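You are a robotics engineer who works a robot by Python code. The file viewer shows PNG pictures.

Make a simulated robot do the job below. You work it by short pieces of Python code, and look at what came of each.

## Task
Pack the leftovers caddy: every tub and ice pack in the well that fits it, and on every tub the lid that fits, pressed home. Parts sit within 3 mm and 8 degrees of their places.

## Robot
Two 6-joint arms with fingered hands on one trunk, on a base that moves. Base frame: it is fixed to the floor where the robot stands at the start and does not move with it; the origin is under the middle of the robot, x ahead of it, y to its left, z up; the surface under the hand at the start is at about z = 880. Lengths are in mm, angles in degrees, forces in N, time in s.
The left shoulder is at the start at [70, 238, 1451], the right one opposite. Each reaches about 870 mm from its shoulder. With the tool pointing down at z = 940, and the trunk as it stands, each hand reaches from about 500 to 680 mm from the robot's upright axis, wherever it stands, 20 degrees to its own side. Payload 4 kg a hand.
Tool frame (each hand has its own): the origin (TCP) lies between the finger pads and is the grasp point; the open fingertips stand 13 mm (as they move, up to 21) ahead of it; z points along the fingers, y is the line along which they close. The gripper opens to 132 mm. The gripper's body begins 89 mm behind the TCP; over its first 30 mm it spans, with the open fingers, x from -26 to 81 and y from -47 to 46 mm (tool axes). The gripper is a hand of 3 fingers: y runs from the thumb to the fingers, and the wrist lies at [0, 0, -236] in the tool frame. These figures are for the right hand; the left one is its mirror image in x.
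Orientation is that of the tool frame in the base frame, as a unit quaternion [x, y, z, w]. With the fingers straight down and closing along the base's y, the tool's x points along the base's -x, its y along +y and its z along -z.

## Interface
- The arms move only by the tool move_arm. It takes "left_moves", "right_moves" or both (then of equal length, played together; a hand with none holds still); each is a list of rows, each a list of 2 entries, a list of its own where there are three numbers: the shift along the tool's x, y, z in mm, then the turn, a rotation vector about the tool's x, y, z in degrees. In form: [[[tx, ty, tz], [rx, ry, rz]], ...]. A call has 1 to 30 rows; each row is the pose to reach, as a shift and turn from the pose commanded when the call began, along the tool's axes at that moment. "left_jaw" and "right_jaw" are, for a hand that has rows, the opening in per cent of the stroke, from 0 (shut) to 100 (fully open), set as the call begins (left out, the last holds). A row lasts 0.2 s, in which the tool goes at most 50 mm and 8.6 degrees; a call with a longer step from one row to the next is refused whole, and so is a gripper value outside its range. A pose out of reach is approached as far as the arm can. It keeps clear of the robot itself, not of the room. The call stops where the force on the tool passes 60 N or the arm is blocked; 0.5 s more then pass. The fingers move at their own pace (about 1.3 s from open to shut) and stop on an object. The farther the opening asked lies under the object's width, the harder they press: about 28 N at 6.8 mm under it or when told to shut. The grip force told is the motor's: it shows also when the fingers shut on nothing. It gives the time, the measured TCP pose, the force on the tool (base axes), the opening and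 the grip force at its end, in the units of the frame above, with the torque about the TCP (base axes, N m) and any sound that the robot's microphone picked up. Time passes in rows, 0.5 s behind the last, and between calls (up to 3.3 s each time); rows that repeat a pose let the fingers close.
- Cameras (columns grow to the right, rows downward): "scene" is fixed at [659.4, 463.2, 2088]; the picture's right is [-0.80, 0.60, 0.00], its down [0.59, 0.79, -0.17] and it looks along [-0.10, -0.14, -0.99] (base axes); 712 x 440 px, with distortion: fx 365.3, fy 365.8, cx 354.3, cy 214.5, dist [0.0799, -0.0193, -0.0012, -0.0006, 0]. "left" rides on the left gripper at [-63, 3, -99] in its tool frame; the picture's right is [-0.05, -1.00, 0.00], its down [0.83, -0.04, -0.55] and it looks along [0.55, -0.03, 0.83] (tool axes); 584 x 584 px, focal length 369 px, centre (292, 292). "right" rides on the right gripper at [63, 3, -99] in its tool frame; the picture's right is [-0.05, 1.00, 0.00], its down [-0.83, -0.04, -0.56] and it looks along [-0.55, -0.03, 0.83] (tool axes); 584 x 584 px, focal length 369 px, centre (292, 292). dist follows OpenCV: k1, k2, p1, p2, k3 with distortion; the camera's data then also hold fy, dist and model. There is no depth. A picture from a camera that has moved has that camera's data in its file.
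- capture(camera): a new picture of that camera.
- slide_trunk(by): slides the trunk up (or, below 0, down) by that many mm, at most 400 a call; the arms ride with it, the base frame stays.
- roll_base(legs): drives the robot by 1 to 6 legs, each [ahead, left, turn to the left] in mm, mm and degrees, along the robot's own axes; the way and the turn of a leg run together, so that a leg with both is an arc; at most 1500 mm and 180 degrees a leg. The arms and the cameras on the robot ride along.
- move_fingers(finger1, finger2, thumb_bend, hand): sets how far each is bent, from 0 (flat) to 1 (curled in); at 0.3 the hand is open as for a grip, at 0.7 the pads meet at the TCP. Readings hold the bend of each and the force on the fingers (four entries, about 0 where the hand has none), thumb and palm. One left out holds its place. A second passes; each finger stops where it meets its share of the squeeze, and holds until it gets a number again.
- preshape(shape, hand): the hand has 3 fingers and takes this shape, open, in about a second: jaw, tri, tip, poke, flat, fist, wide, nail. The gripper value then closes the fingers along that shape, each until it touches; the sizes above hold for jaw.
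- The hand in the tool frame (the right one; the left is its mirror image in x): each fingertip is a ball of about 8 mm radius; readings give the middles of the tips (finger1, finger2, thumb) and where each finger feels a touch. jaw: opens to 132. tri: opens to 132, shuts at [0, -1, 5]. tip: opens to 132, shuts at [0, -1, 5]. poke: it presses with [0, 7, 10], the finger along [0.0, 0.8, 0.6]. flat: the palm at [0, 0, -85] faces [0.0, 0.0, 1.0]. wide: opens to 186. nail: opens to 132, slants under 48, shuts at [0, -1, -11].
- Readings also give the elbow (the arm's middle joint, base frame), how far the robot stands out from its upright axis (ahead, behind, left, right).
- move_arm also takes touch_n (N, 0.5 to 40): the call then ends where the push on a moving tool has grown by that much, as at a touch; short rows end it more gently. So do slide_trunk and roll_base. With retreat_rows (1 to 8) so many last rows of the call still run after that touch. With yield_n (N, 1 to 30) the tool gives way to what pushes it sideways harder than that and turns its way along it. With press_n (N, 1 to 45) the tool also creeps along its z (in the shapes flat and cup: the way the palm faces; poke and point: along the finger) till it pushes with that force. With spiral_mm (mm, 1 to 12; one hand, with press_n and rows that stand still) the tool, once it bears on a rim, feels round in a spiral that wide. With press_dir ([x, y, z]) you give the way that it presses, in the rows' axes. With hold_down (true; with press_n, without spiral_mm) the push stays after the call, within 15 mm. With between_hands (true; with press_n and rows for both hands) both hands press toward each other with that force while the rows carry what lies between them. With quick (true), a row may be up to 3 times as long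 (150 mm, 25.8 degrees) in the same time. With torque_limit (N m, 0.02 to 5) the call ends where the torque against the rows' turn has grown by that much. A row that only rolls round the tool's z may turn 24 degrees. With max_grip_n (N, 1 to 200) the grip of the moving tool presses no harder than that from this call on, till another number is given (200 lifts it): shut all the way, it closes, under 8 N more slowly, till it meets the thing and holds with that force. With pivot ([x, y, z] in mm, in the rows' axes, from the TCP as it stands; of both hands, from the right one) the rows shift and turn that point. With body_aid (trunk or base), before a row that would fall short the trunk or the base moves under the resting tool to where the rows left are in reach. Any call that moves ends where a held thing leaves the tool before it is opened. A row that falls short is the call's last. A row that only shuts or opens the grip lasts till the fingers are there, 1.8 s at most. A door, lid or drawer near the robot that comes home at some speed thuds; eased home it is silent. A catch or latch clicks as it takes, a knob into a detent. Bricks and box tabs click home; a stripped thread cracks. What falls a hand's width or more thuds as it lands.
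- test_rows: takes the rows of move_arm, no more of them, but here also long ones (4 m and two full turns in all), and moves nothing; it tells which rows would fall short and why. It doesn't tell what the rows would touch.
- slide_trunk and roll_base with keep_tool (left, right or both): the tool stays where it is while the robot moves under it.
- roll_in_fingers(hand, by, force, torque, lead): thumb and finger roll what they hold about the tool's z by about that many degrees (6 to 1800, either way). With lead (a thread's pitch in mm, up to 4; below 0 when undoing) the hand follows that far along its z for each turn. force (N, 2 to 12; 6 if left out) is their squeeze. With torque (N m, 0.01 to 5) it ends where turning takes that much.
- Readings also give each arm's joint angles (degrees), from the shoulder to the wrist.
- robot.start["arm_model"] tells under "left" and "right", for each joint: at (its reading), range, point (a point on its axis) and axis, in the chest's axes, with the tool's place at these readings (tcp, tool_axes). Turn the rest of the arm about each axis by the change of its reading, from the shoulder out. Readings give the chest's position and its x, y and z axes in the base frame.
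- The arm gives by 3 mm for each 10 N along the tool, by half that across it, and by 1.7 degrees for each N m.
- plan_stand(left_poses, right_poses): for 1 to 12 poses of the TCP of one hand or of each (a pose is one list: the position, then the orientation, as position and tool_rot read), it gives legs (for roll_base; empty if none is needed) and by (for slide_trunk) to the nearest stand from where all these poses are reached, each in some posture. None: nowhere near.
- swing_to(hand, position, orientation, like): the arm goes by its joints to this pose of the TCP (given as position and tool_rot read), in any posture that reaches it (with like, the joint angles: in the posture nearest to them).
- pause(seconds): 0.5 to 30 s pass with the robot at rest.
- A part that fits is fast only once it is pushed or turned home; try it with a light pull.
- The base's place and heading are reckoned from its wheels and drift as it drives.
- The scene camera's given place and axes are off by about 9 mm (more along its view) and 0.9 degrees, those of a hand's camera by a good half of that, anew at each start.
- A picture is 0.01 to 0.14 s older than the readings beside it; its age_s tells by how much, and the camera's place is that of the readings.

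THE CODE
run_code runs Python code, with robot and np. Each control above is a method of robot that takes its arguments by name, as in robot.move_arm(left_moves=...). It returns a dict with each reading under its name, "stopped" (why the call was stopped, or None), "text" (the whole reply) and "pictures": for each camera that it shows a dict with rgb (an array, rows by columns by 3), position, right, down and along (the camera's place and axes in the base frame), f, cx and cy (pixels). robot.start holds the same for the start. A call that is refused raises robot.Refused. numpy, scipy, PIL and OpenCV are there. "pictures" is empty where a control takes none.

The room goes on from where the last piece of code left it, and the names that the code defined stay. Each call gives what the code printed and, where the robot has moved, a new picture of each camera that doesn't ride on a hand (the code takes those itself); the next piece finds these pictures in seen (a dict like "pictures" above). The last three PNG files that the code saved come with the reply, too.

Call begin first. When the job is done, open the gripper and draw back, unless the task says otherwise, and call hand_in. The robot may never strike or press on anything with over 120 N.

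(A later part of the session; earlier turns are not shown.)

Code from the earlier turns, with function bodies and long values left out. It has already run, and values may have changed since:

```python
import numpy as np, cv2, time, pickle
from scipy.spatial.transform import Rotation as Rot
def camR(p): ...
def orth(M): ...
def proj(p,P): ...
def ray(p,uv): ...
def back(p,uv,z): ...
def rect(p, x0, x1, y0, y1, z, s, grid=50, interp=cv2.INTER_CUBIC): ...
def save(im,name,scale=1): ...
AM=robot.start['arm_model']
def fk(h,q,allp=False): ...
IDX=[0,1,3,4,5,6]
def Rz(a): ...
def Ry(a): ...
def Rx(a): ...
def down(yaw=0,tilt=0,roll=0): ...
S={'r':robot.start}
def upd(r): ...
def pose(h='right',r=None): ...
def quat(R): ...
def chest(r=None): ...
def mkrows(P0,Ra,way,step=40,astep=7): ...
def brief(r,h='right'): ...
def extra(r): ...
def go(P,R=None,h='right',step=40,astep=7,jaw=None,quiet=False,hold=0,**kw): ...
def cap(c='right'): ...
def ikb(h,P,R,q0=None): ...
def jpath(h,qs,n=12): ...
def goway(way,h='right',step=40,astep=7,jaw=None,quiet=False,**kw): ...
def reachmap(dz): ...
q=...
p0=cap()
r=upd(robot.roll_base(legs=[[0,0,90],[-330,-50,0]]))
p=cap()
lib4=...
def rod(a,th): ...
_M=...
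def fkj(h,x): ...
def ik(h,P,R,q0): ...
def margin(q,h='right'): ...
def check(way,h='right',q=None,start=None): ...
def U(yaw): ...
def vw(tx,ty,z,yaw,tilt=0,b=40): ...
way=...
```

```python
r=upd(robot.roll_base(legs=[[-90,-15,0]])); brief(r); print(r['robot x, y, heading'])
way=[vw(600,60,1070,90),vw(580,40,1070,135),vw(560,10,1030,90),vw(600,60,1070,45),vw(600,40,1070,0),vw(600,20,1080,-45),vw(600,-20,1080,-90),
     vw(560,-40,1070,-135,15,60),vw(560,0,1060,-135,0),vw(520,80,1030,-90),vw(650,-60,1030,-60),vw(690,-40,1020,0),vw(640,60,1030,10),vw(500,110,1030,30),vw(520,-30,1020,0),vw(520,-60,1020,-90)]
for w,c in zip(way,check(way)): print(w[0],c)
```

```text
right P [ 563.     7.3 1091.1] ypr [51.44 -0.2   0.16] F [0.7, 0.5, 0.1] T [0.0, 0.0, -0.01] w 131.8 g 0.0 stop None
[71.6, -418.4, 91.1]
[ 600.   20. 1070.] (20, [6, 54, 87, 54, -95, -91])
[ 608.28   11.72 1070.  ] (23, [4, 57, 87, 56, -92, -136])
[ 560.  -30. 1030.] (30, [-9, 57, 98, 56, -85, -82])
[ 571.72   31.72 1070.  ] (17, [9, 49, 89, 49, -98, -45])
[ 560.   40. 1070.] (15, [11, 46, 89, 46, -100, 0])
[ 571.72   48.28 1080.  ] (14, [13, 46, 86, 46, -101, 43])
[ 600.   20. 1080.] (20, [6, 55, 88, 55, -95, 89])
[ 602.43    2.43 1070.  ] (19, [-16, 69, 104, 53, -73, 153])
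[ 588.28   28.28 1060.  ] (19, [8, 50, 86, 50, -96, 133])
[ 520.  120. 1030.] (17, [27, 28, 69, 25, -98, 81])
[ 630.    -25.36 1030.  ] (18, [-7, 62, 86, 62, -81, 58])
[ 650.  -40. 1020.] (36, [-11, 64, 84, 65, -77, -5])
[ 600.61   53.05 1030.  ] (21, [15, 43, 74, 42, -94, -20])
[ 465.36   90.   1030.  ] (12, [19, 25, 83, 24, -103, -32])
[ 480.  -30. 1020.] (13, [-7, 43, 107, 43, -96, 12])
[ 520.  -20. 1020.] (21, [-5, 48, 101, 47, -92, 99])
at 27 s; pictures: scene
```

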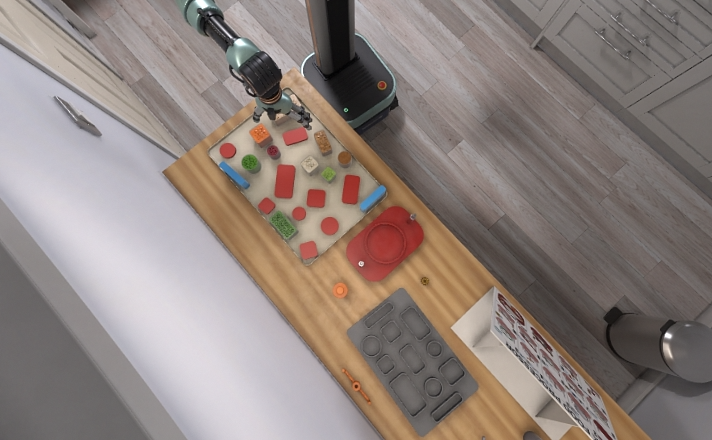

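```python
V=[]
for P,R in way:
    r=go(P,R,quiet=True,hold=2); 
    if r['stopped']: break
    r=upd(robot.pause(seconds=0.5))
    p=cap(); V.append(p); Pm,Rm=pose(); 
    print(Pm-P, np.degrees(Rot.from_matrix(Rm@R.T).as_rotvec()), Rm.T@(p['position']-Pm), np.degrees(Rot.from_matrix(Rm.T@orth(camR(p))).as_rotvec()), r['chest position'])
def sheet(ps,name,n=4,sc=1):
    ims=[p['rgb'] if isinstance(p,dict) else p for p in ps]
    while len(ims)%n: ims.append(np.zeros_like(ims[0]))
    save(np.vstack([np.hstack(ims[i:i+n]) for i in range(0,len(ims),n)]),name,sc)
sheet(V[:6],'a.png',3); sheet(V[6:12],'b.png',3); sheet(V[12:],'c.png',2)
pickle.dump(V,open('V.pkl','wb'))
```

```text
[-2.9  3.3  0.5] [-0.24  0.24 -0.32] [ 63.04   3.46 -97.92] [-26.12 -27.18  90.04] [71.5, -416.7, 1483.0]
[ 2.32  0.18 -0.3 ] [ 0.34 -0.39  0.33] [ 61.13   3.58 -98.5 ] [-25.95 -27.29  90.06] [71.6, -416.8, 1483.0]
[-1.7  1.2  1.6] [-0.24  0.24  0.08] [ 64.72   2.41 -99.02] [-25.87 -27.36  90.05] [71.4, -417.0, 1483.0]
[ 0.68 -2.12 -2.1 ] [-0.04  0.11  0.03] [  63.75    3.01 -100.28] [-25.97 -27.27  89.92] [71.3, -416.5, 1483.0]
[-0.5  1.1  1.6] [0. 0. 0.] [ 63.1   3.  -99.3] [-25.97 -27.25  90.13] [71.2, -416.5, 1483.0]
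[ 0.28 -1.18 -2.3 ] [-0.09 -0.21 -0.18] [  62.15    3.07 -100.83] [-25.83 -27.24  90.03] [71.3, -416.5, 1483.0]
[-0.2 -0.6  1.8] [ 0.24 -0.08 -0.  ] [ 62.41   2.94 -97.33] [-25.99 -27.37  89.97] [71.5, -416.8, 1483.0]
[ 0.47 -0.13 -0.1 ] [-0.04  0.43 -0.01] [ 61.76   2.93 -98.28] [-25.9  -27.27  90.  ] [71.5, -417.0, 1483.0]
[ 0.52  2.02 -1.1 ] [-0.08 -0.41  0.18] [  62.56    1.72 -100.74] [-25.79 -27.33  90.1 ] [72.1, -417.9, 1483.1]
[-0.6 -1.5 -1. ] [-0.32 -0.   -0.  ] [  63.13    1.7  -100.96] [-25.9  -27.23  90.15] [71.2, -416.3, 1484.4]
[0.3  1.06 1.9 ] [ 0.33  0.34 -0.1 ] [ 62.52   1.94 -98.71] [-25.89 -27.29  90.06] [71.7, -416.7, 1484.0]
[ 0.2  0.1 -0.3] [-0.11  0.   -0.23] [ 63.81   1.85 -99.3 ] [-25.95 -27.19  90.03] [71.8, -416.8, 1484.0]
[-1.91  1.15 -0.6 ] [ 0.37 -0.31  0.33] [ 63.43   3.16 -98.2 ] [-25.89 -27.3   89.98] [71.3, -416.2, 1484.0]
[ 0.64 -0.3   1.3 ] [-0.25  0.05 -0.09] [  64.52    3.73 -100.02] [-25.84 -27.18  90.09] [72.3, -417.0, 1483.4]
[-1.4 -1.2 -4.2] [-0.23  0.11  0.  ] [  61.8     2.5  -100.89] [-25.91 -27.34  90.1 ] [70.7, -417.7, 1483.9]
[ 1.9 -0.1  3.6] [ 0.41 -0.08 -0.  ] [ 63.     1.84 -98.45] [-25.99 -27.41  90.1 ] [70.9, -417.8, 1483.9]
at 66 s; pictures: scene, a.png, b.png, c.png
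```

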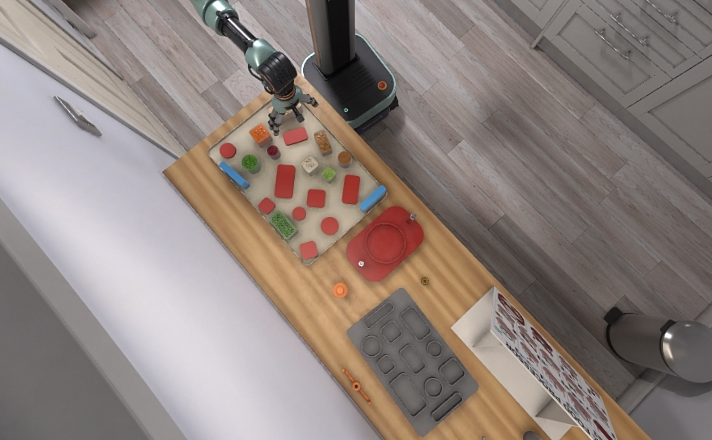

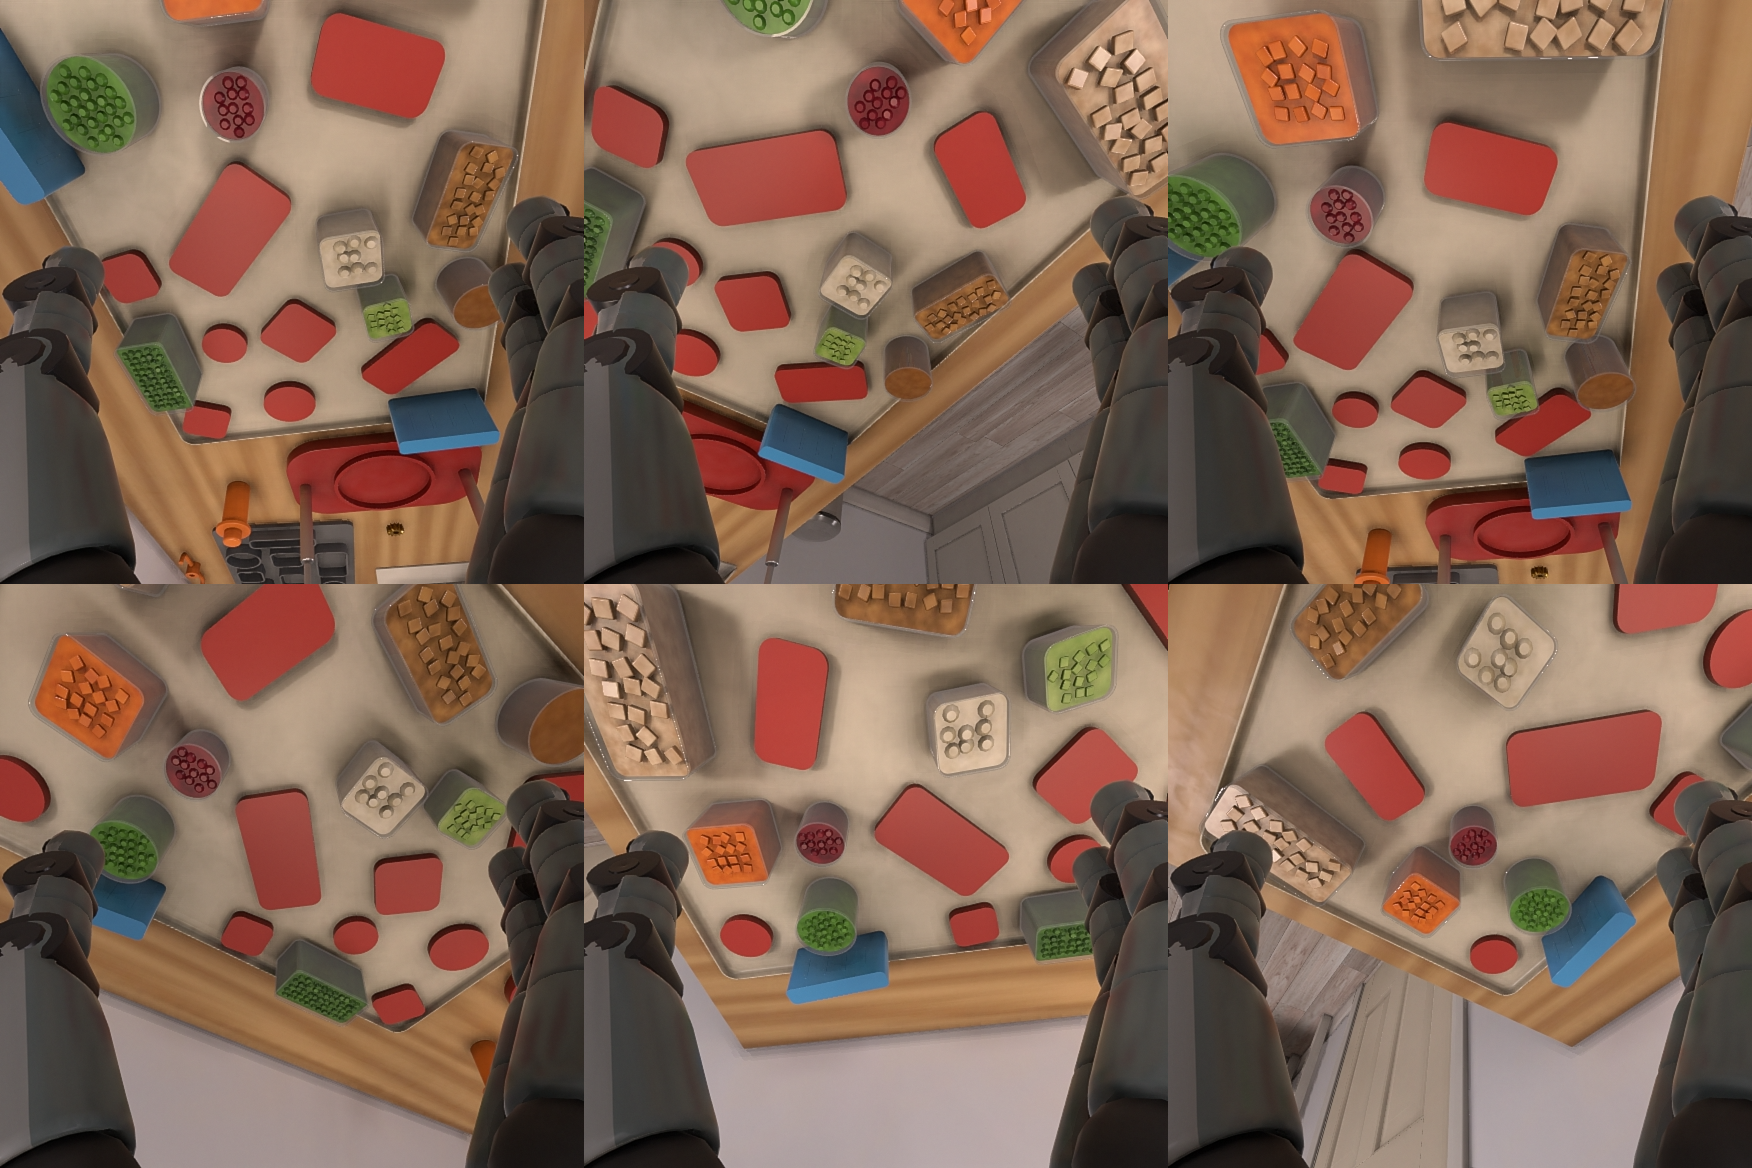

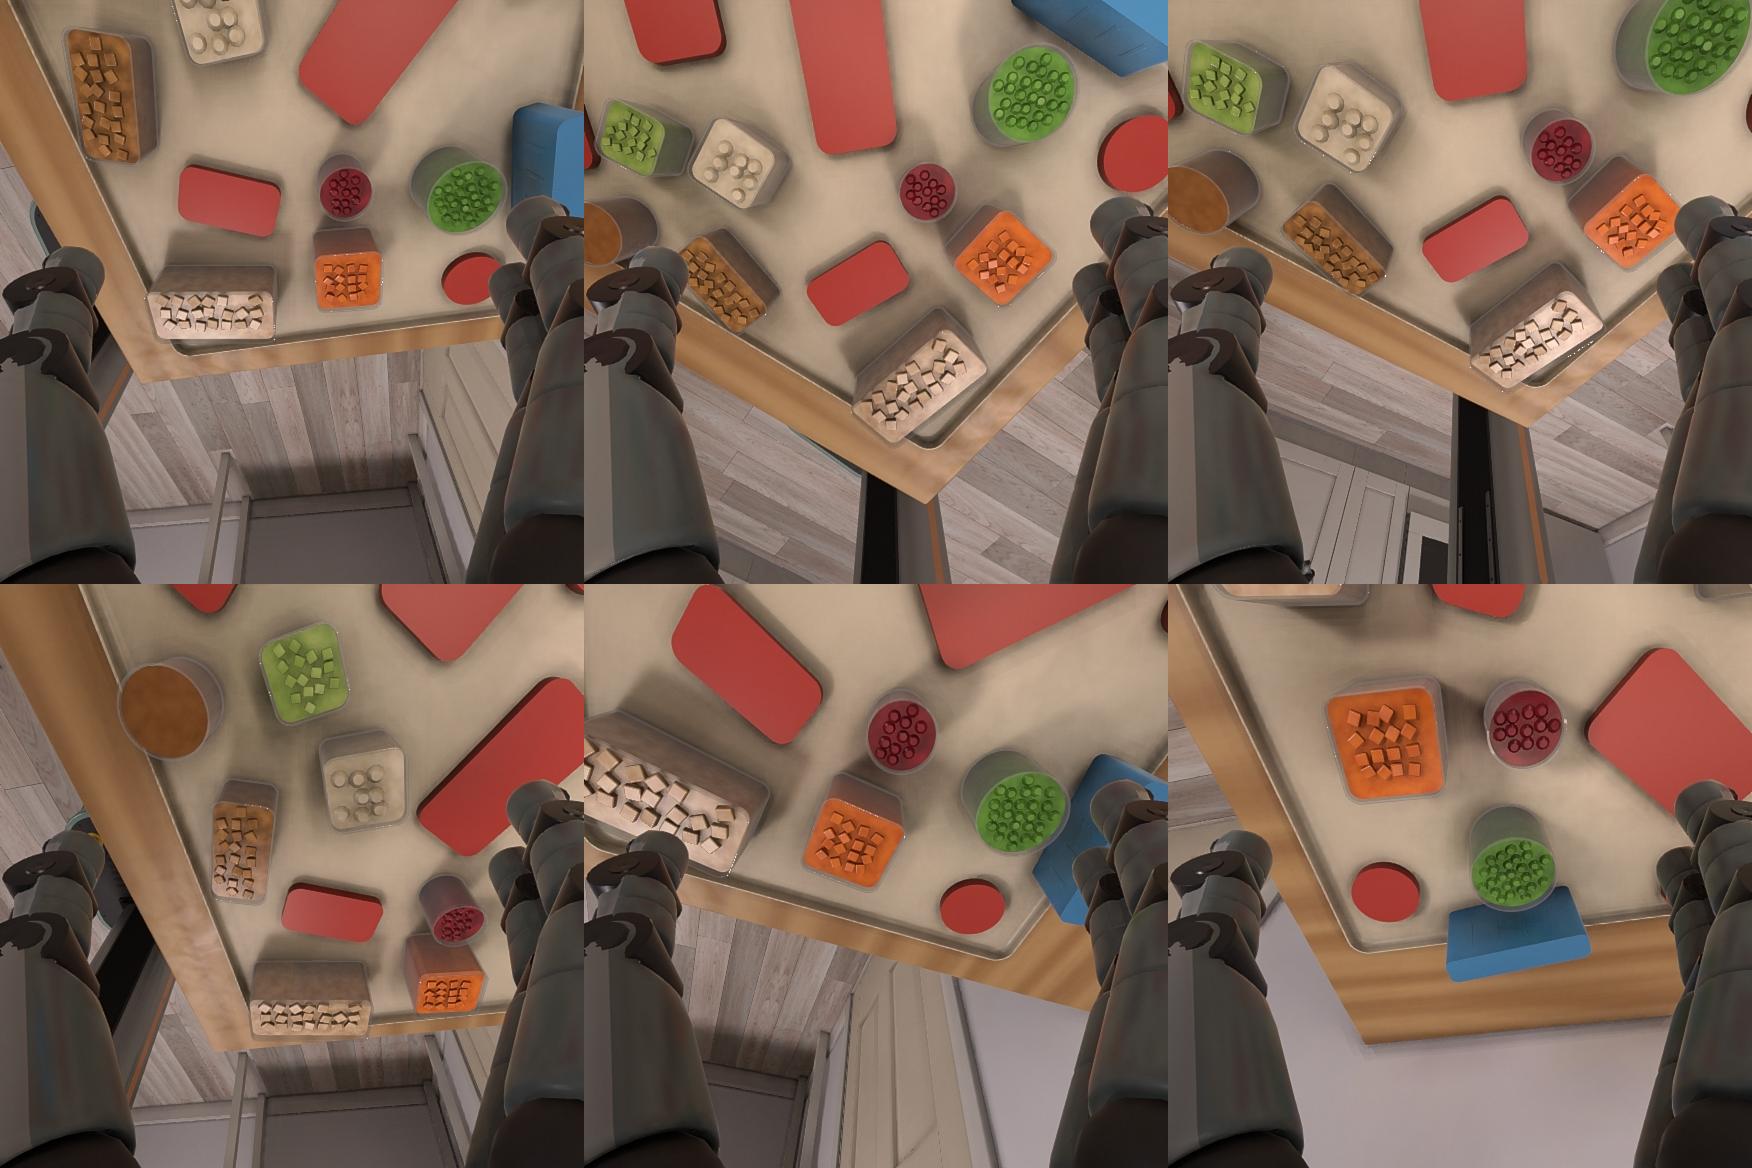

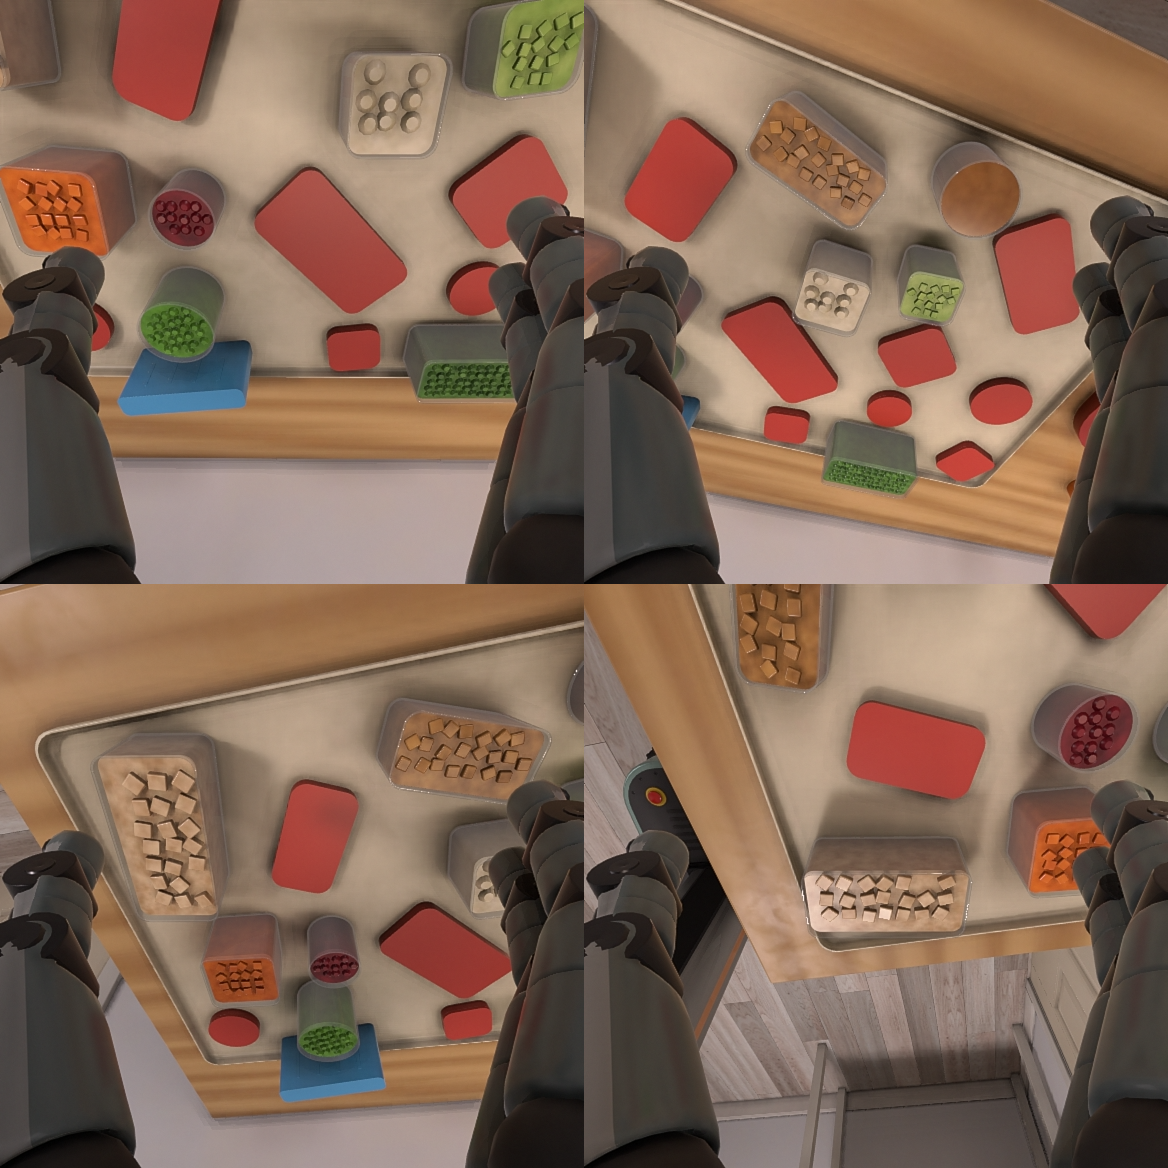

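```python
# finger mask for open jaw
st=np.stack([v['rgb'].astype(float) for v in V]); sd=st.std(0).mean(-1); mu=st.mean((0,3))
FM=np.zeros((584,584),np.uint8)
cv2.fillPoly(FM,[np.array([[0,262],[45,250],[75,240],[108,262],[108,340],[106,410],[142,560],[142,584],[0,584]])],1)
cv2.fillPoly(FM,[np.array([[584,200],[540,192],[502,210],[502,258],[484,270],[484,320],[503,385],[474,520],[460,584],[584,584]])],1)
def red(im):
    im=im.astype(float); return (im[...,0]>1.75*im[...,1])&(im[...,0]>1.75*im[...,2])&(np.abs(im[...,1]-im[...,2])<18)&(im[...,0]>100)
acc=[];W=[]
for v in V:
    a=rect(v,380,840,-230,360,890,2,0); m=rect(dict(v,rgb=np.dstack([1-FM]*3)),380,840,-230,360,890,2,0,cv2.INTER_NEAREST)[...,0]
    a=a.astype(float); a[m==0]=np.nan; acc.append(a)
med=np.nan_to_num(np.nanmedian(np.stack(acc),0)).astype(np.uint8)
m=red(med).astype(np.uint8); m=cv2.morphologyEx(m,cv2.MORPH_OPEN,np.ones((7,7)))
cs,_=cv2.findContours(m,cv2.RETR_EXTERNAL,cv2.CHAIN_APPROX_NONE)
for c in cs:
    if cv2.contourArea(c)<2000: continue
    pts=np.c_[840-c[:,0,1]/2,360-c[:,0,0]/2].astype(np.float32); (x,y),(a,b),ang=cv2.minAreaRect(pts)
    print('%.1f %.1f  %.1f %.1f  %.1f fill %.2f'%(x,y,a,b,ang,cv2.contourArea(pts)/a/b))
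save(med,'a.png')
```

```text
488.6 236.1  98.1 56.7  47.8 fill 0.92
542.2 -21.6  47.7 81.8  73.3 fill 0.92
600.6 196.5  60.2 61.9  53.3 fill 0.90
614.5 299.0  61.0 58.3  68.2 fill 0.79
674.9 207.9  43.0 44.0  59.6 fill 0.81
654.8 90.2  115.0 62.0  51.5 fill 0.93
715.2 326.6  59.3 53.9  71.3 fill 0.90
750.0 127.5  50.0 45.4  14.0 fill 0.87
756.4 -106.2  51.1 53.5  36.3 fill 0.79
at 66 s; pictures: a.png
```

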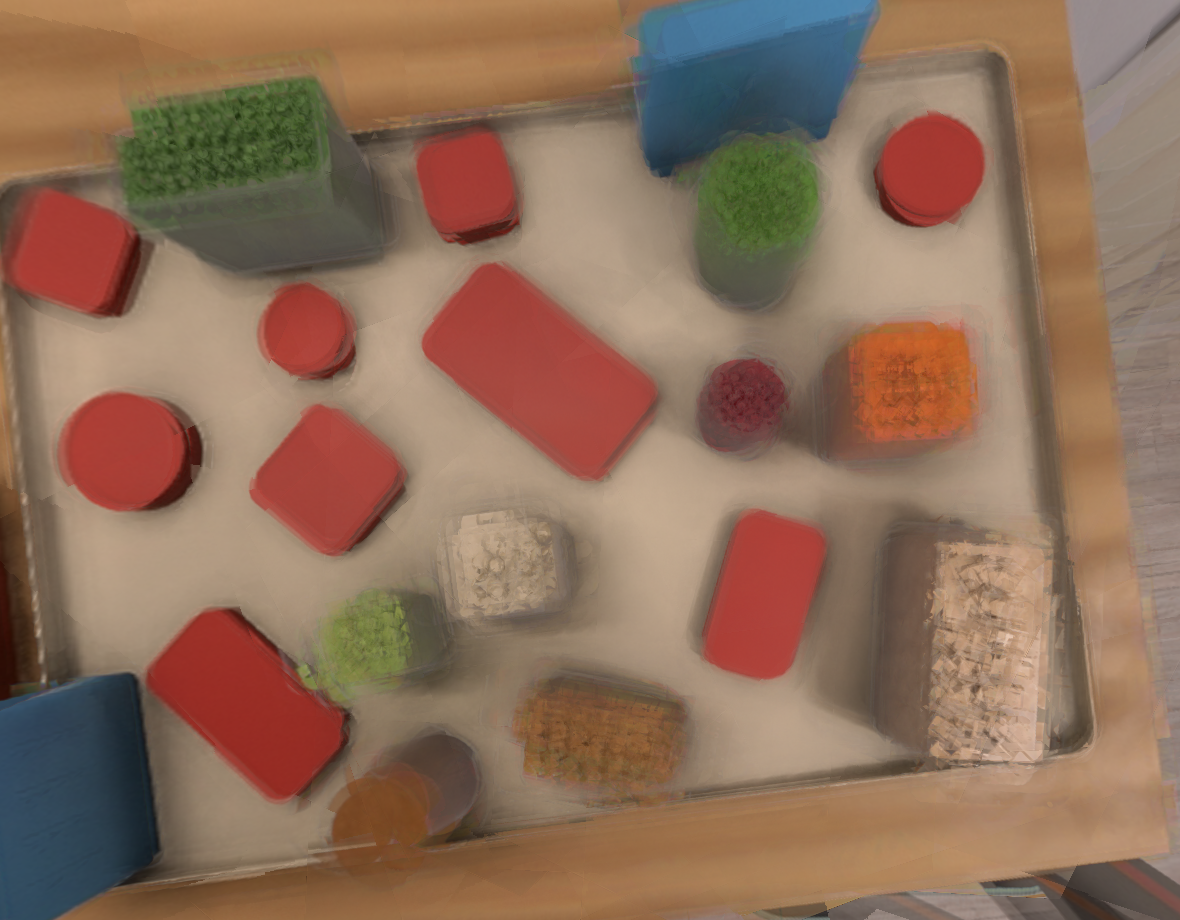

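```python
lib5 = r'''
from scipy.ndimage import map_coordinates, gaussian_filter1d
def samples(o,ds=3.0):
    a,b,r=o['a'],o['b'],o['r']; out=[]
    if o.get('round'):
        n=int(np.pi*a/ds); return np.array([[0,0,2*np.pi*k/n] for k in range(n)])
    for k,(sx,sy) in enumerate([(1,1),(-1,1),(-1,-1),(1,-1)]):
        L=(b if k%2==0 else a)-2*r; n=max(2,int(L/ds))
        for s in (np.arange(n)+.5)/n*2-1:
            out.append([[1,s,0],[-s,1,np.pi/2],[-1,-s,np.pi],[s,-1,1.5*np.pi]][k])
        n=max(2,int(r*np.pi/2/ds))
        for s in (np.arange(n)+.5)/n: out.append([sx,sy,(k+s)*np.pi/2])
    return np.array(out)
def outline(o,sm,z,off=0):
    a,b,r=o['a'],o['b'],o['r']
    if o.get('round'): b=a; r=a/2
    n=np.c_[np.cos(sm[:,2]),np.sin(sm[:,2])]
    q=sm[:,:2]*[a/2-r,b/2-r]+(r+off)*n
    c,s=np.cos(np.radians(o['yaw'])),np.sin(np.radians(o['yaw'])); M=np.array([[c,s],[-s,c]])
    q=q@M+[o['x'],o['y']]; n=n@M
    return np.c_[q,np.broadcast_to(z,len(q))],np.c_[n,np.zeros(len(q))]
def imnormal(p,P,N,up=np.array([0,0,1.])):
    T=np.cross(up,N); uv=proj(p,P); t=proj(p,P+0.1*T)-uv; n=np.c_[t[:,1],-t[:,0]]; n/=np.linalg.norm(n,axis=1)[:,None]+1e-12
    sg=np.sign(((proj(p,P+0.1*N)-uv)*n).sum(1)); return uv,n*sg[:,None]
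def profiles(img,uv,n,w,dt=0.25,tw=1):
    t=np.arange(-w,w+1e-6,dt); tt=np.c_[-n[:,1],n[:,0]]; acc=0
    for k in range(-tw,tw+1):
        q=uv[:,None,:]+n[:,None,:]*t[None,:,None]+k*tt[:,None,:]
        acc=acc+cv2.remap(img,q[...,0].astype(np.float32),q[...,1].astype(np.float32),cv2.INTER_CUBIC,borderMode=cv2.BORDER_REPLICATE)
    return t,acc/(2*tw+1)
def findedge(F,uv,n,w,sig=0.6,bias=0):
    t,pr=profiles(F,uv,n,w+2); g=gaussian_filter1d(pr,sig*4,axis=1,order=1)*4
    gg=g*np.exp(-0.5*(t/(w*1.0))**2*bias)[None]; gg[:,np.abs(t)>w]=-1e9
    i=gg.argmax(1); k=np.arange(len(i)); y0,y1,y2=g[k,i-1],g[k,i],g[k,i+1]
    ok=(y1>=y0)&(y1>=y2); d=t[i]+0.25*np.clip(0.5*(y0-y2)/(y0-2*y1+y2-1e-9),-1,1)
    return d,np.where(ok,y1,0)
def inimg(uv,mask=None,m=4):
    ok=(uv[:,0]>m)&(uv[:,0]<583-m)&(uv[:,1]>m)&(uv[:,1]<583-m)
    if mask is not None:
        u=np.clip(np.round(uv).astype(int),0,583); ok&=mask[u[:,1],u[:,0]]==0
    return ok
def corr(p,d):
    R=orth(camR(p)); Rn=R@cv2.Rodrigues(np.radians(np.asarray(d[3:6],float)))[0]
    q=dict(p); q['position']=p['position']+R@d[:3]; q['right'],q['down'],q['along']=Rn.T; return q
def px(im,uv):
    u=np.clip(np.round(uv).astype(int),0,583); return im[u[:,1],u[:,0]].astype(float)
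def isred(c): return (c[:,0]>1.6*c[:,1])&(c[:,0]>1.6*c[:,2])&(np.abs(c[:,1]-c[:,2])<20)
def lidmeas(p,o,w,mask):
    sm=samples(o); Pt,N=outline(o,sm,o['zt']); v=p['position']-Pt; fc=(v*N).sum(1)/v[:,2]
    im=p['rgb'].astype(np.float32); G=np.ascontiguousarray(im[...,1]); Rn=np.ascontiguousarray(-im[...,0]); out=[]
    if ((Pt-p['position'])@p['along']).min()<20: return out
    for kind,sel,z,F in (('t',fc<-0.03,o['zt'],G),('b',fc>0.12,o['zb'],G),('t',fc>0.3,o['zt'],Rn)):
        if not sel.any(): continue
        P,_=outline(o,sm[sel],z); uv,n=imnormal(p,P,N[sel]); ok=inimg(uv,mask)
        if not ok.any(): continue
        d,g=findedge(F,uv,n,w); e=uv+n*d[:,None]
        ci,co=px(p['rgb'],e-2.5*n),px(p['rgb'],e+2.5*n)
        ok&=(g>8)&isred(ci)
        if F is G: ok&=(co[:,0]<1.4*co[:,1])&(co[:,1]>80)
        if ok.any(): out.append((kind,sm[sel][ok],e[ok],n[ok]))
    return out
def draw(p,curves,s=2,col=(0,255,0),im=None):
    if im is None: im=cv2.resize(p['rgb'],None,fx=s,fy=s,interpolation=cv2.INTER_CUBIC)
    for P in curves:
        if ((P-p['position'])@p['along']).min()<10: continue
        uv=(proj(p,P)+0.5)*s-0.5
        cv2.polylines(im,[np.round(uv*16).astype(np.int32)],True,col,1,cv2.LINE_AA,4)
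    return im
'''
open('lib5.py','w').write(lib5); exec(lib5)
def ob(x,y,yaw,a,b=None,r=9,**k): 
    return dict(x=x,y=y,yaw=yaw,a=a,b=a if b is None else b,r=r,round=b is None,**k)
L={'rM':ob(488.6,236.1,47.8,97,55),'rS':ob(542.2,-21.6,163.3,81,47),'rL':ob(654.8,90.2,51.5,114,61),
   'sL':ob(600.6,196.5,53.3,60,60),'sM':ob(715.2,326.6,71.3,54,54),'sS':ob(752,127.5,14,46,46),
   'cL':ob(614.5,299,0,58),'cS':ob(675,207.9,0,43),'cM':ob(757,-106.2,0,51)}
for o in L.values(): o.update(zt=890,zb=882)
FMd=cv2.dilate(FM,np.ones((7,7)))
keys=list(L); mount=np.zeros(6); dv=np.zeros((len(V),6))
def bundle(w,sp,sa):
    global mount,dv
    cams=[corr(corr(v,dv[i]),mount) for i,v in enumerate(V)]
    M=[(i,k,m) for i,c in enumerate(cams) for k in keys for m in lidmeas(c,L[k],w,FMd)]
    x0=np.r_[mount,L['rL']['zt'],L['rL']['zb'],np.ravel([[L[k][f] for f in('x','y','yaw','a','b','r')] for k in keys]),dv.ravel()]
    def un(x):
        for j,k in enumerate(keys):
            L[k].update(dict(zip(('x','y','yaw','a','b','r'),x[8+6*j:14+6*j])),zt=x[6],zb=x[7])
        return x[:6],x[62:].reshape(-1,6)
    def f(x):
        m,d=un(x); cs=[corr(corr(v,d[i]),m) for i,v in enumerate(V)]; out=[]
        for i,k,(kind,sm,e,n) in M:
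            P,_=outline(L[k],sm,L[k]['z'+kind]); out.append(((proj(cs[i],P)-e)*n).sum(1))
        return np.concatenate(out)
    x=x0.copy(); pw=np.r_[np.full(62,1e-3),np.tile([1/sp]*3+[1/sa]*3,len(V))]; xr=np.r_[x0[:62],np.zeros(6*len(V))]
    r=f(x); J=np.stack([(f(x+0.01*np.eye(len(x))[j])-r)/0.01 for j in range(len(x))],1)
    dx=np.zeros(len(x))
    for it in range(15):
        rr=r+J@dx; sc=max(0.25,1.5*np.median(np.abs(rr))); W=1/(1+(rr/(2*sc))**2)/ (3*sc)**2
        H=J.T@(J*W[:,None])+np.diag(pw**2); dx=-np.linalg.solve(H,J.T@(W*r)+pw**2*(x-xr))
    x=x+dx; r=f(x); mount,dv=un(x)
    print('n',len(r),'med',np.median(np.abs(r)),'mount',mount,'z',x[6:8],'dv rms',dv.std(0),'sd',np.sqrt(np.diag(np.linalg.inv(H)))[:8])
t=time.time()
for w,sp,sa in [(9,.01,.002),(6,.01,.002),(3,.01,.002),(2,.01,.002),(2,1,.15),(2,1,.15)]: bundle(w,sp,sa)
print(time.time()-t)
for k in keys: print(k,{a:round(float(b),1) for a,b in L[k].items()})
print(dv)
```

```text
n 5014 med 0.531660148379185 mount [-0.38  3.45 -0.49  0.15 -0.22 -0.96] z [891.49 882.8 ] dv rms [0. 0. 0. 0. 0. 0.] sd [0.27 0.6  0.85 0.04 0.05 0.04 0.99 1.  ]
n 5014 med 0.5170602058971816 mount [-0.2   3.31 -0.09  0.17 -0.26 -0.98] z [890.93 882.23] dv rms [0. 0. 0. 0. 0. 0.] sd [0.25 0.56 0.79 0.04 0.05 0.04 0.92 0.93]
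n 4997 med 0.5181934187230512 mount [-0.17  3.34 -0.12  0.17 -0.26 -0.98] z [890.95 882.25] dv rms [0. 0. 0. 0. 0. 0.] sd [0.25 0.56 0.8  0.04 0.05 0.04 0.93 0.94]
n 4968 med 0.5105984796194631 mount [-0.19  3.44 -0.33  0.18 -0.25 -0.99] z [890.95 882.22] dv rms [0. 0. 0. 0. 0. 0.] sd [0.25 0.56 0.79 0.04 0.05 0.04 0.92 0.93]
n 4970 med 0.05859050882596077 mount [-0.61  3.45 -1.07  0.05 -0.26 -0.71] z [892.66 883.9 ] dv rms [0.38 0.39 0.76 0.03 0.04 0.04] sd [0.41 2.68 4.21 0.05 0.13 0.19 4.98 4.98]
n 5000 med 0.0563180096185284 mount [-0.6   3.36 -0.85  0.05 -0.27 -0.7 ] z [892.61 883.85] dv rms [0.39 0.38 0.78 0.03 0.04 0.04] sd [0.41 2.66 4.18 0.05 0.13 0.19 4.95 4.95]
56.94393301010132
rM {'x': 488.5, 'y': 237.9, 'yaw': 48.5, 'a': 97.4, 'b': 52.3, 'r': 11.0, 'round': 0.0, 'zt': 892.6, 'zb': 883.8}
rS {'x': 541.9, 'y': -23.6, 'yaw': 164.4, 'a': 81.2, 'b': 45.2, 'r': 10.7, 'round': 0.0, 'zt': 892.6, 'zb': 883.8}
rL {'x': 656.3, 'y': 90.2, 'yaw': 51.6, 'a': 113.4, 'b': 59.3, 'r': 10.8, 'round': 0.0, 'zt': 892.6, 'zb': 883.8}
sL {'x': 601.8, 'y': 197.4, 'yaw': 50.7, 'a': 59.3, 'b': 59.3, 'r': 10.9, 'round': 0.0, 'zt': 892.6, 'zb': 883.8}
sM {'x': 717.1, 'y': 331.4, 'yaw': 71.5, 'a': 60.2, 'b': 51.9, 'r': 11.3, 'round': 0.0, 'zt': 892.6, 'zb': 883.8}
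sS {'x': 750.4, 'y': 126.9, 'yaw': 15.1, 'a': 45.3, 'b': 45.1, 'r': 10.9, 'round': 0.0, 'zt': 892.6, 'zb': 883.8}
cL {'x': 615.5, 'y': 300.2, 'yaw': 0.0, 'a': 59.1, 'b': 58.0, 'r': 9.0, 'round': 1.0, 'zt': 892.6, 'zb': 883.8}
cS {'x': 676.5, 'y': 209.2, 'yaw': 0.0, 'a': 45.0, 'b': 43.0, 'r': 9.0, 'round': 1.0, 'zt': 892.6, 'zb': 883.8}
cM {'x': 757.4, 'y': -107.1, 'yaw': 0.0, 'a': 52.1, 'b': 51.0, 'r': 9.0, 'round': 1.0, 'zt': 892.6, 'zb': 883.8}
[[-0.53  0.17 -0.86  0.    0.   -0.11]
 [-0.14 -0.22 -0.67 -0.    0.05  0.02]
 [ 0.79  0.08  0.49 -0.01  0.07  0.01]
 [ 0.5  -0.1   0.43  0.06 -0.    0.08]
 [-0.45 -0.51  0.33 -0.   -0.08 -0.  ]
 [-0.09 -0.67 -0.51  0.04 -0.01  0.01]
 [-0.68  0.21 -1.84 -0.   -0.    0.03]
 [ 0.07  0.3  -0.63  0.04 -0.07 -0.07]
 [ 0.52 -0.26  1.09 -0.04  0.02  0.01]
 [ 0.05  0.23  0.64  0.01 -0.01 -0.04]
 [-0.25  0.25 -0.1  -0.01 -0.01  0.02]
 [ 0.17  0.15  1.03 -0.03 -0.03  0.02]
 [ 0.13  0.02 -0.64 -0.03 -0.02  0.04]
 [-0.44  0.89  0.69 -0.06 -0.03 -0.01]
 [ 0.13 -0.62  0.58  0.05  0.08  0.01]
 [ 0.22  0.1  -0.04 -0.01  0.04 -0.02]]
at 66 s; pictures: none, as the robot has not moved
```

```python
C=[corr(corr(v,dv[i]),mount) for i,v in enumerate(V)]
save(V[11]['rgb'][60:420,120:480],'a.png',4)
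save(V[13]['rgb'][60:360,130:480],'b.png',4)
```

```text
at 66 s; pictures: a.png, b.png
```

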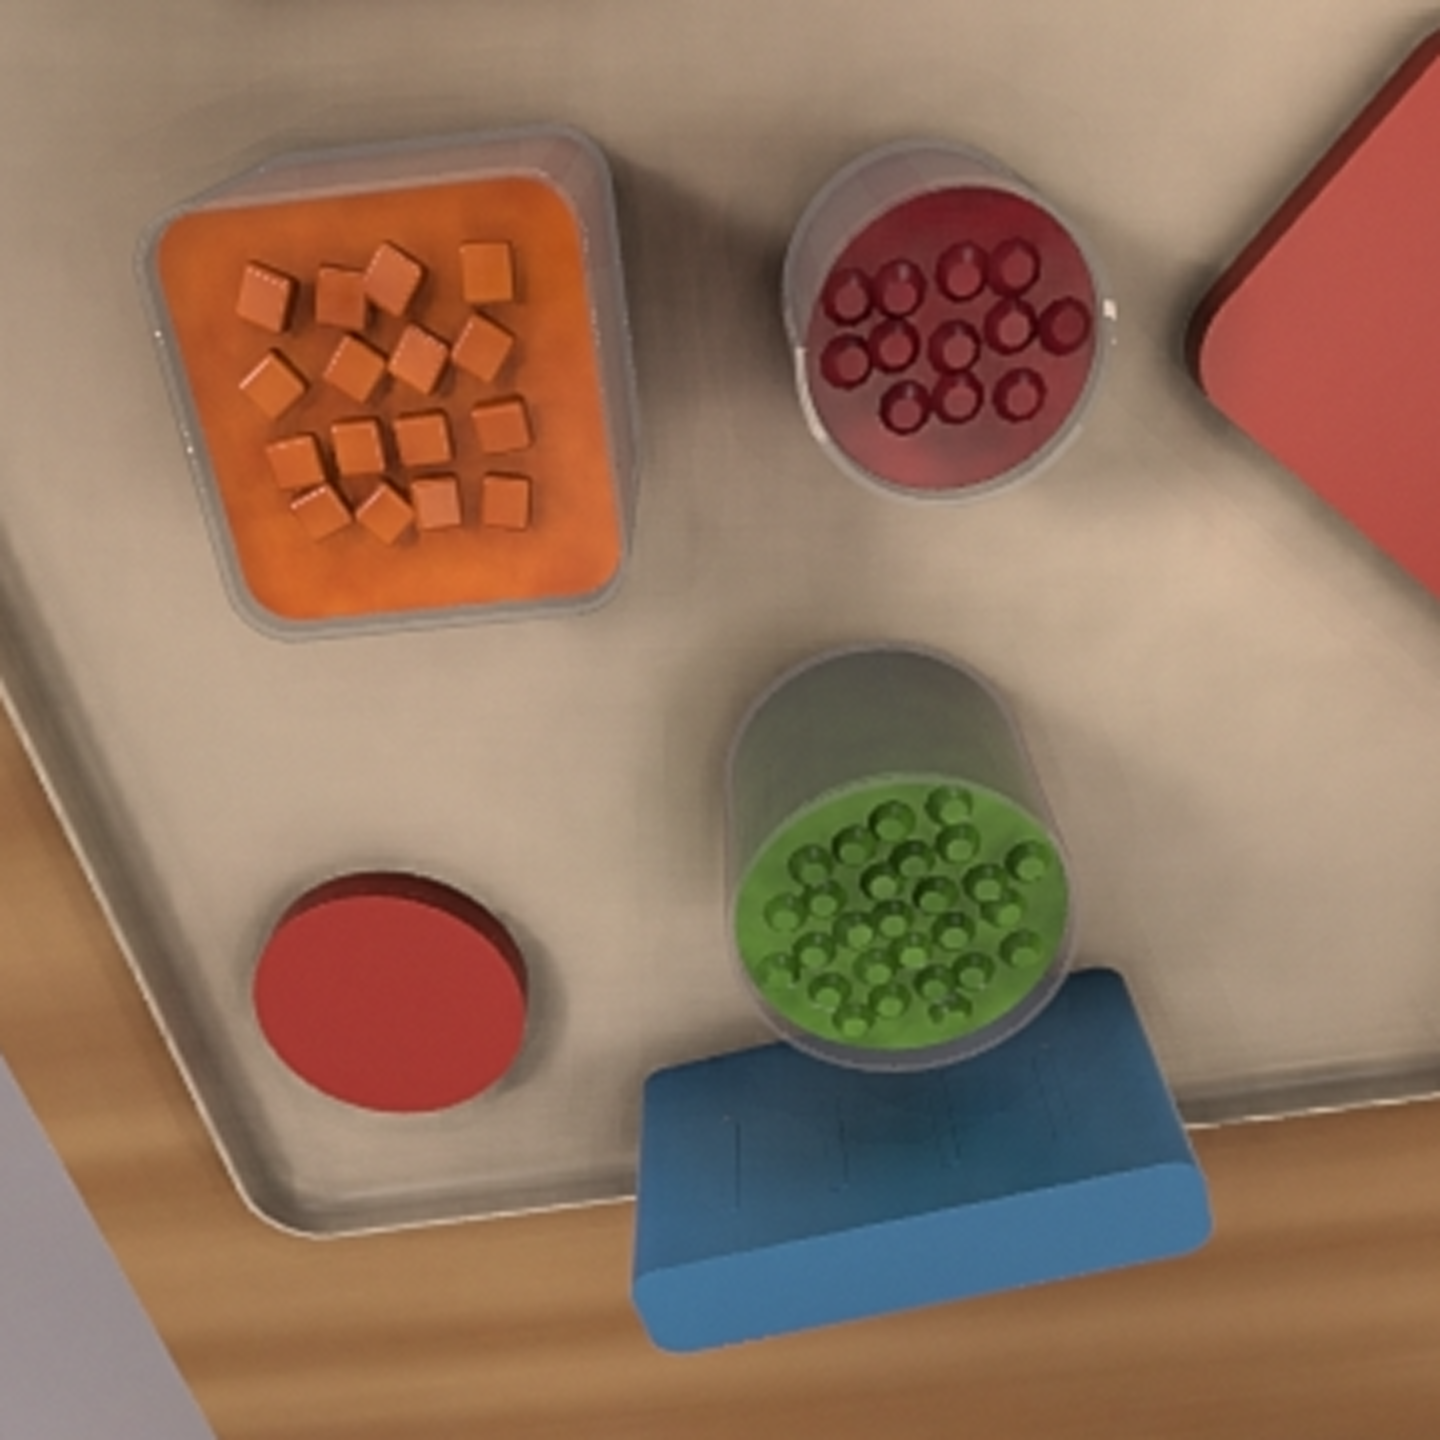

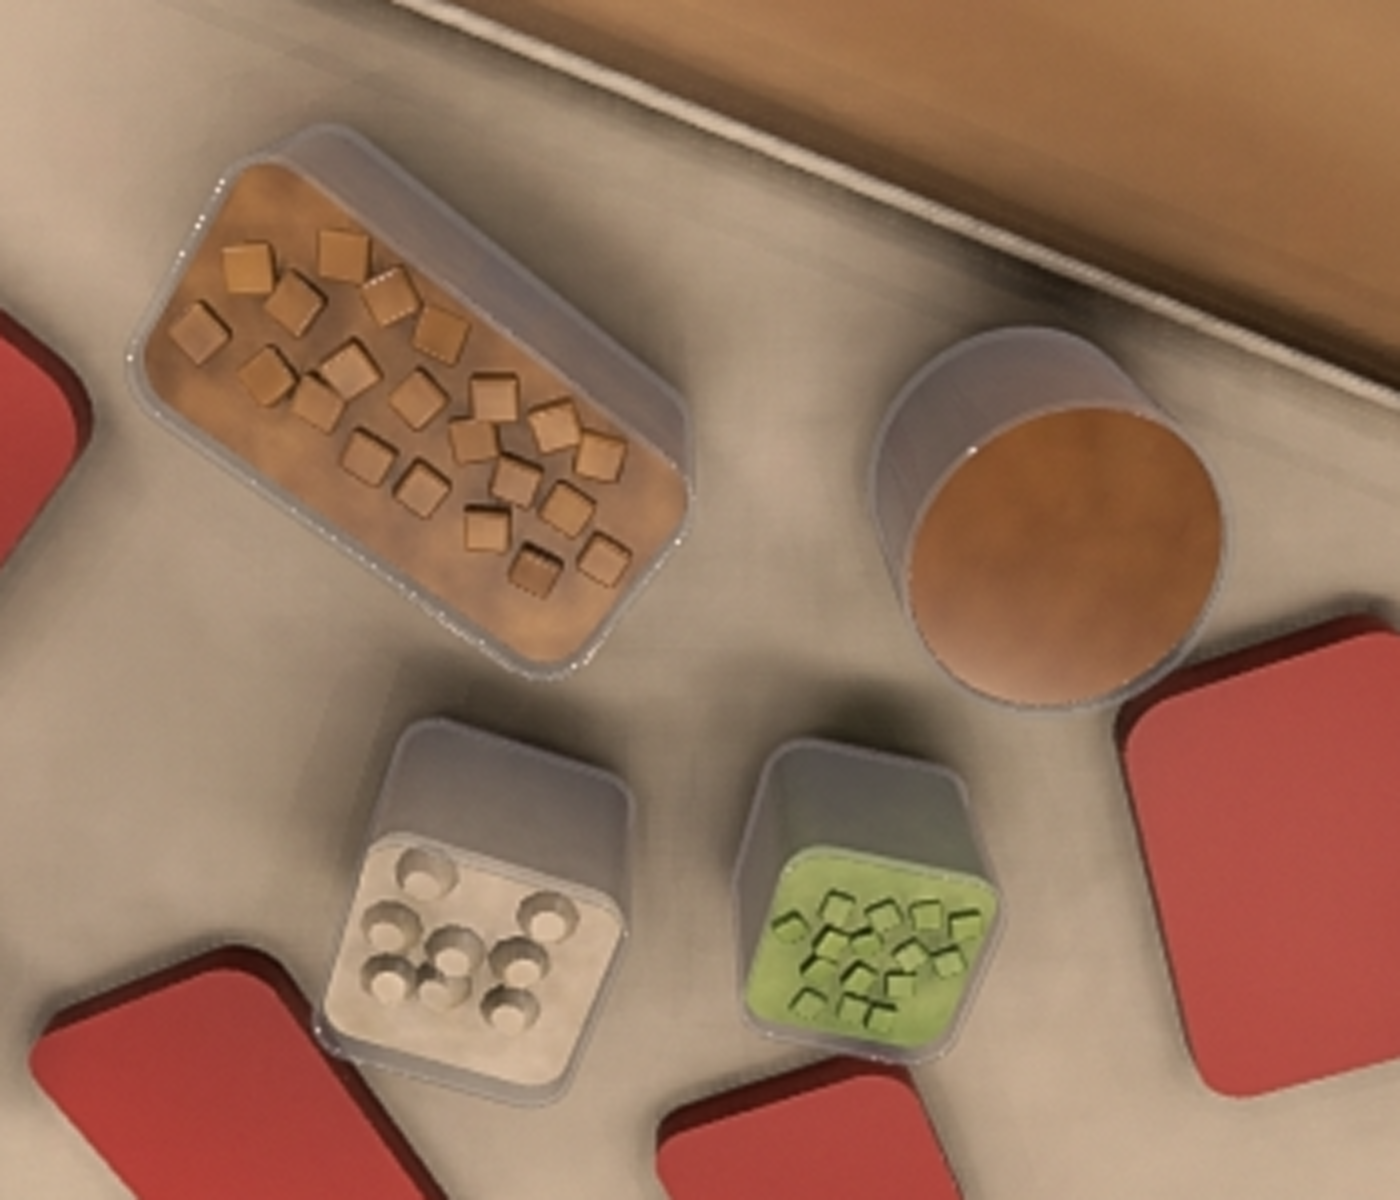

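```python
def tri(obs):
    A=np.zeros((3,3)); b=np.zeros(3)
    for c,uv in obs:
        d=ray(c,np.array(uv,float)); d/=np.linalg.norm(d); M=np.eye(3)-np.outer(d,d); A+=M; b+=M@c['position']
    return np.linalg.solve(A,b)
cl={'sL':[(4,(144,268)),(6,(349,279))],'cS':[(4,(238,261)),(6,(346,193))],'cL':[(4,(242,348)),(6,(465,197))],
'sM':[(4,(384,149)),(13,(248,301))],'sS':[(4,(495,86)),(13,(348,296)),(9,(307,90))],'rL':[(6,(211,313)),(9,(309,432)),(14,(160,250))],
'rS':[(6,(104,97)),(13,(233,162)),(9,(243,267))],'cM':[(13,(396,198)),(9,(164,126))],'rM':[(13,(286,478)),(0,(157,373)),(3,(322,411))],
'i1':[(11,(351,374)),(4,(254,403)),(14,(333,503))],'i2':[(0,(448,440)),(1,(219,460)),(2,(412,507))]}
T0={k:tri([(C[i],uv) for i,uv in v]) for k,v in cl.items()}
for k in T0: print(k,T0[k])
tiles=[]
for k,P in T0.items():
    # best two views
    sc_=[]
    for i,c in enumerate(C):
        uv=proj(c,P[None]); 
        if inimg(uv,cv2.dilate(FM,np.ones((41,41))),35)[0] and (P-c['position'])@c['along']>0: sc_.append((np.linalg.norm((P-c['position'])[:2]),i))
    i=min(sc_)[1]; t=rect(C[i],P[0]-65,P[0]+65,P[1]-65,P[1]+65,P[2],3,0); cv2.putText(t,k+' v%d'%i,(5,20),0,0.7,(255,255,0),2); tiles.append(t[:389,:389])
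sheet(tiles,'a.png',4)
```

```text
sL [639.34 -83.69 919.64]
cS [633.28  -7.58 925.33]
cL [715.81 -12.85 931.46]
sM [555.85  97.75 925.87]
sS [524.18 160.15 919.98]
rL [ 518.45 -115.15  921.29]
rS [477.83  56.38 916.78]
cM [449.98 146.61 923.67]
rM [737.22 218.05 923.5 ]
i1 [782.24  -8.76 936.66]
i2 [451.68 307.81 936.51]
at 66 s; pictures: a.png
```

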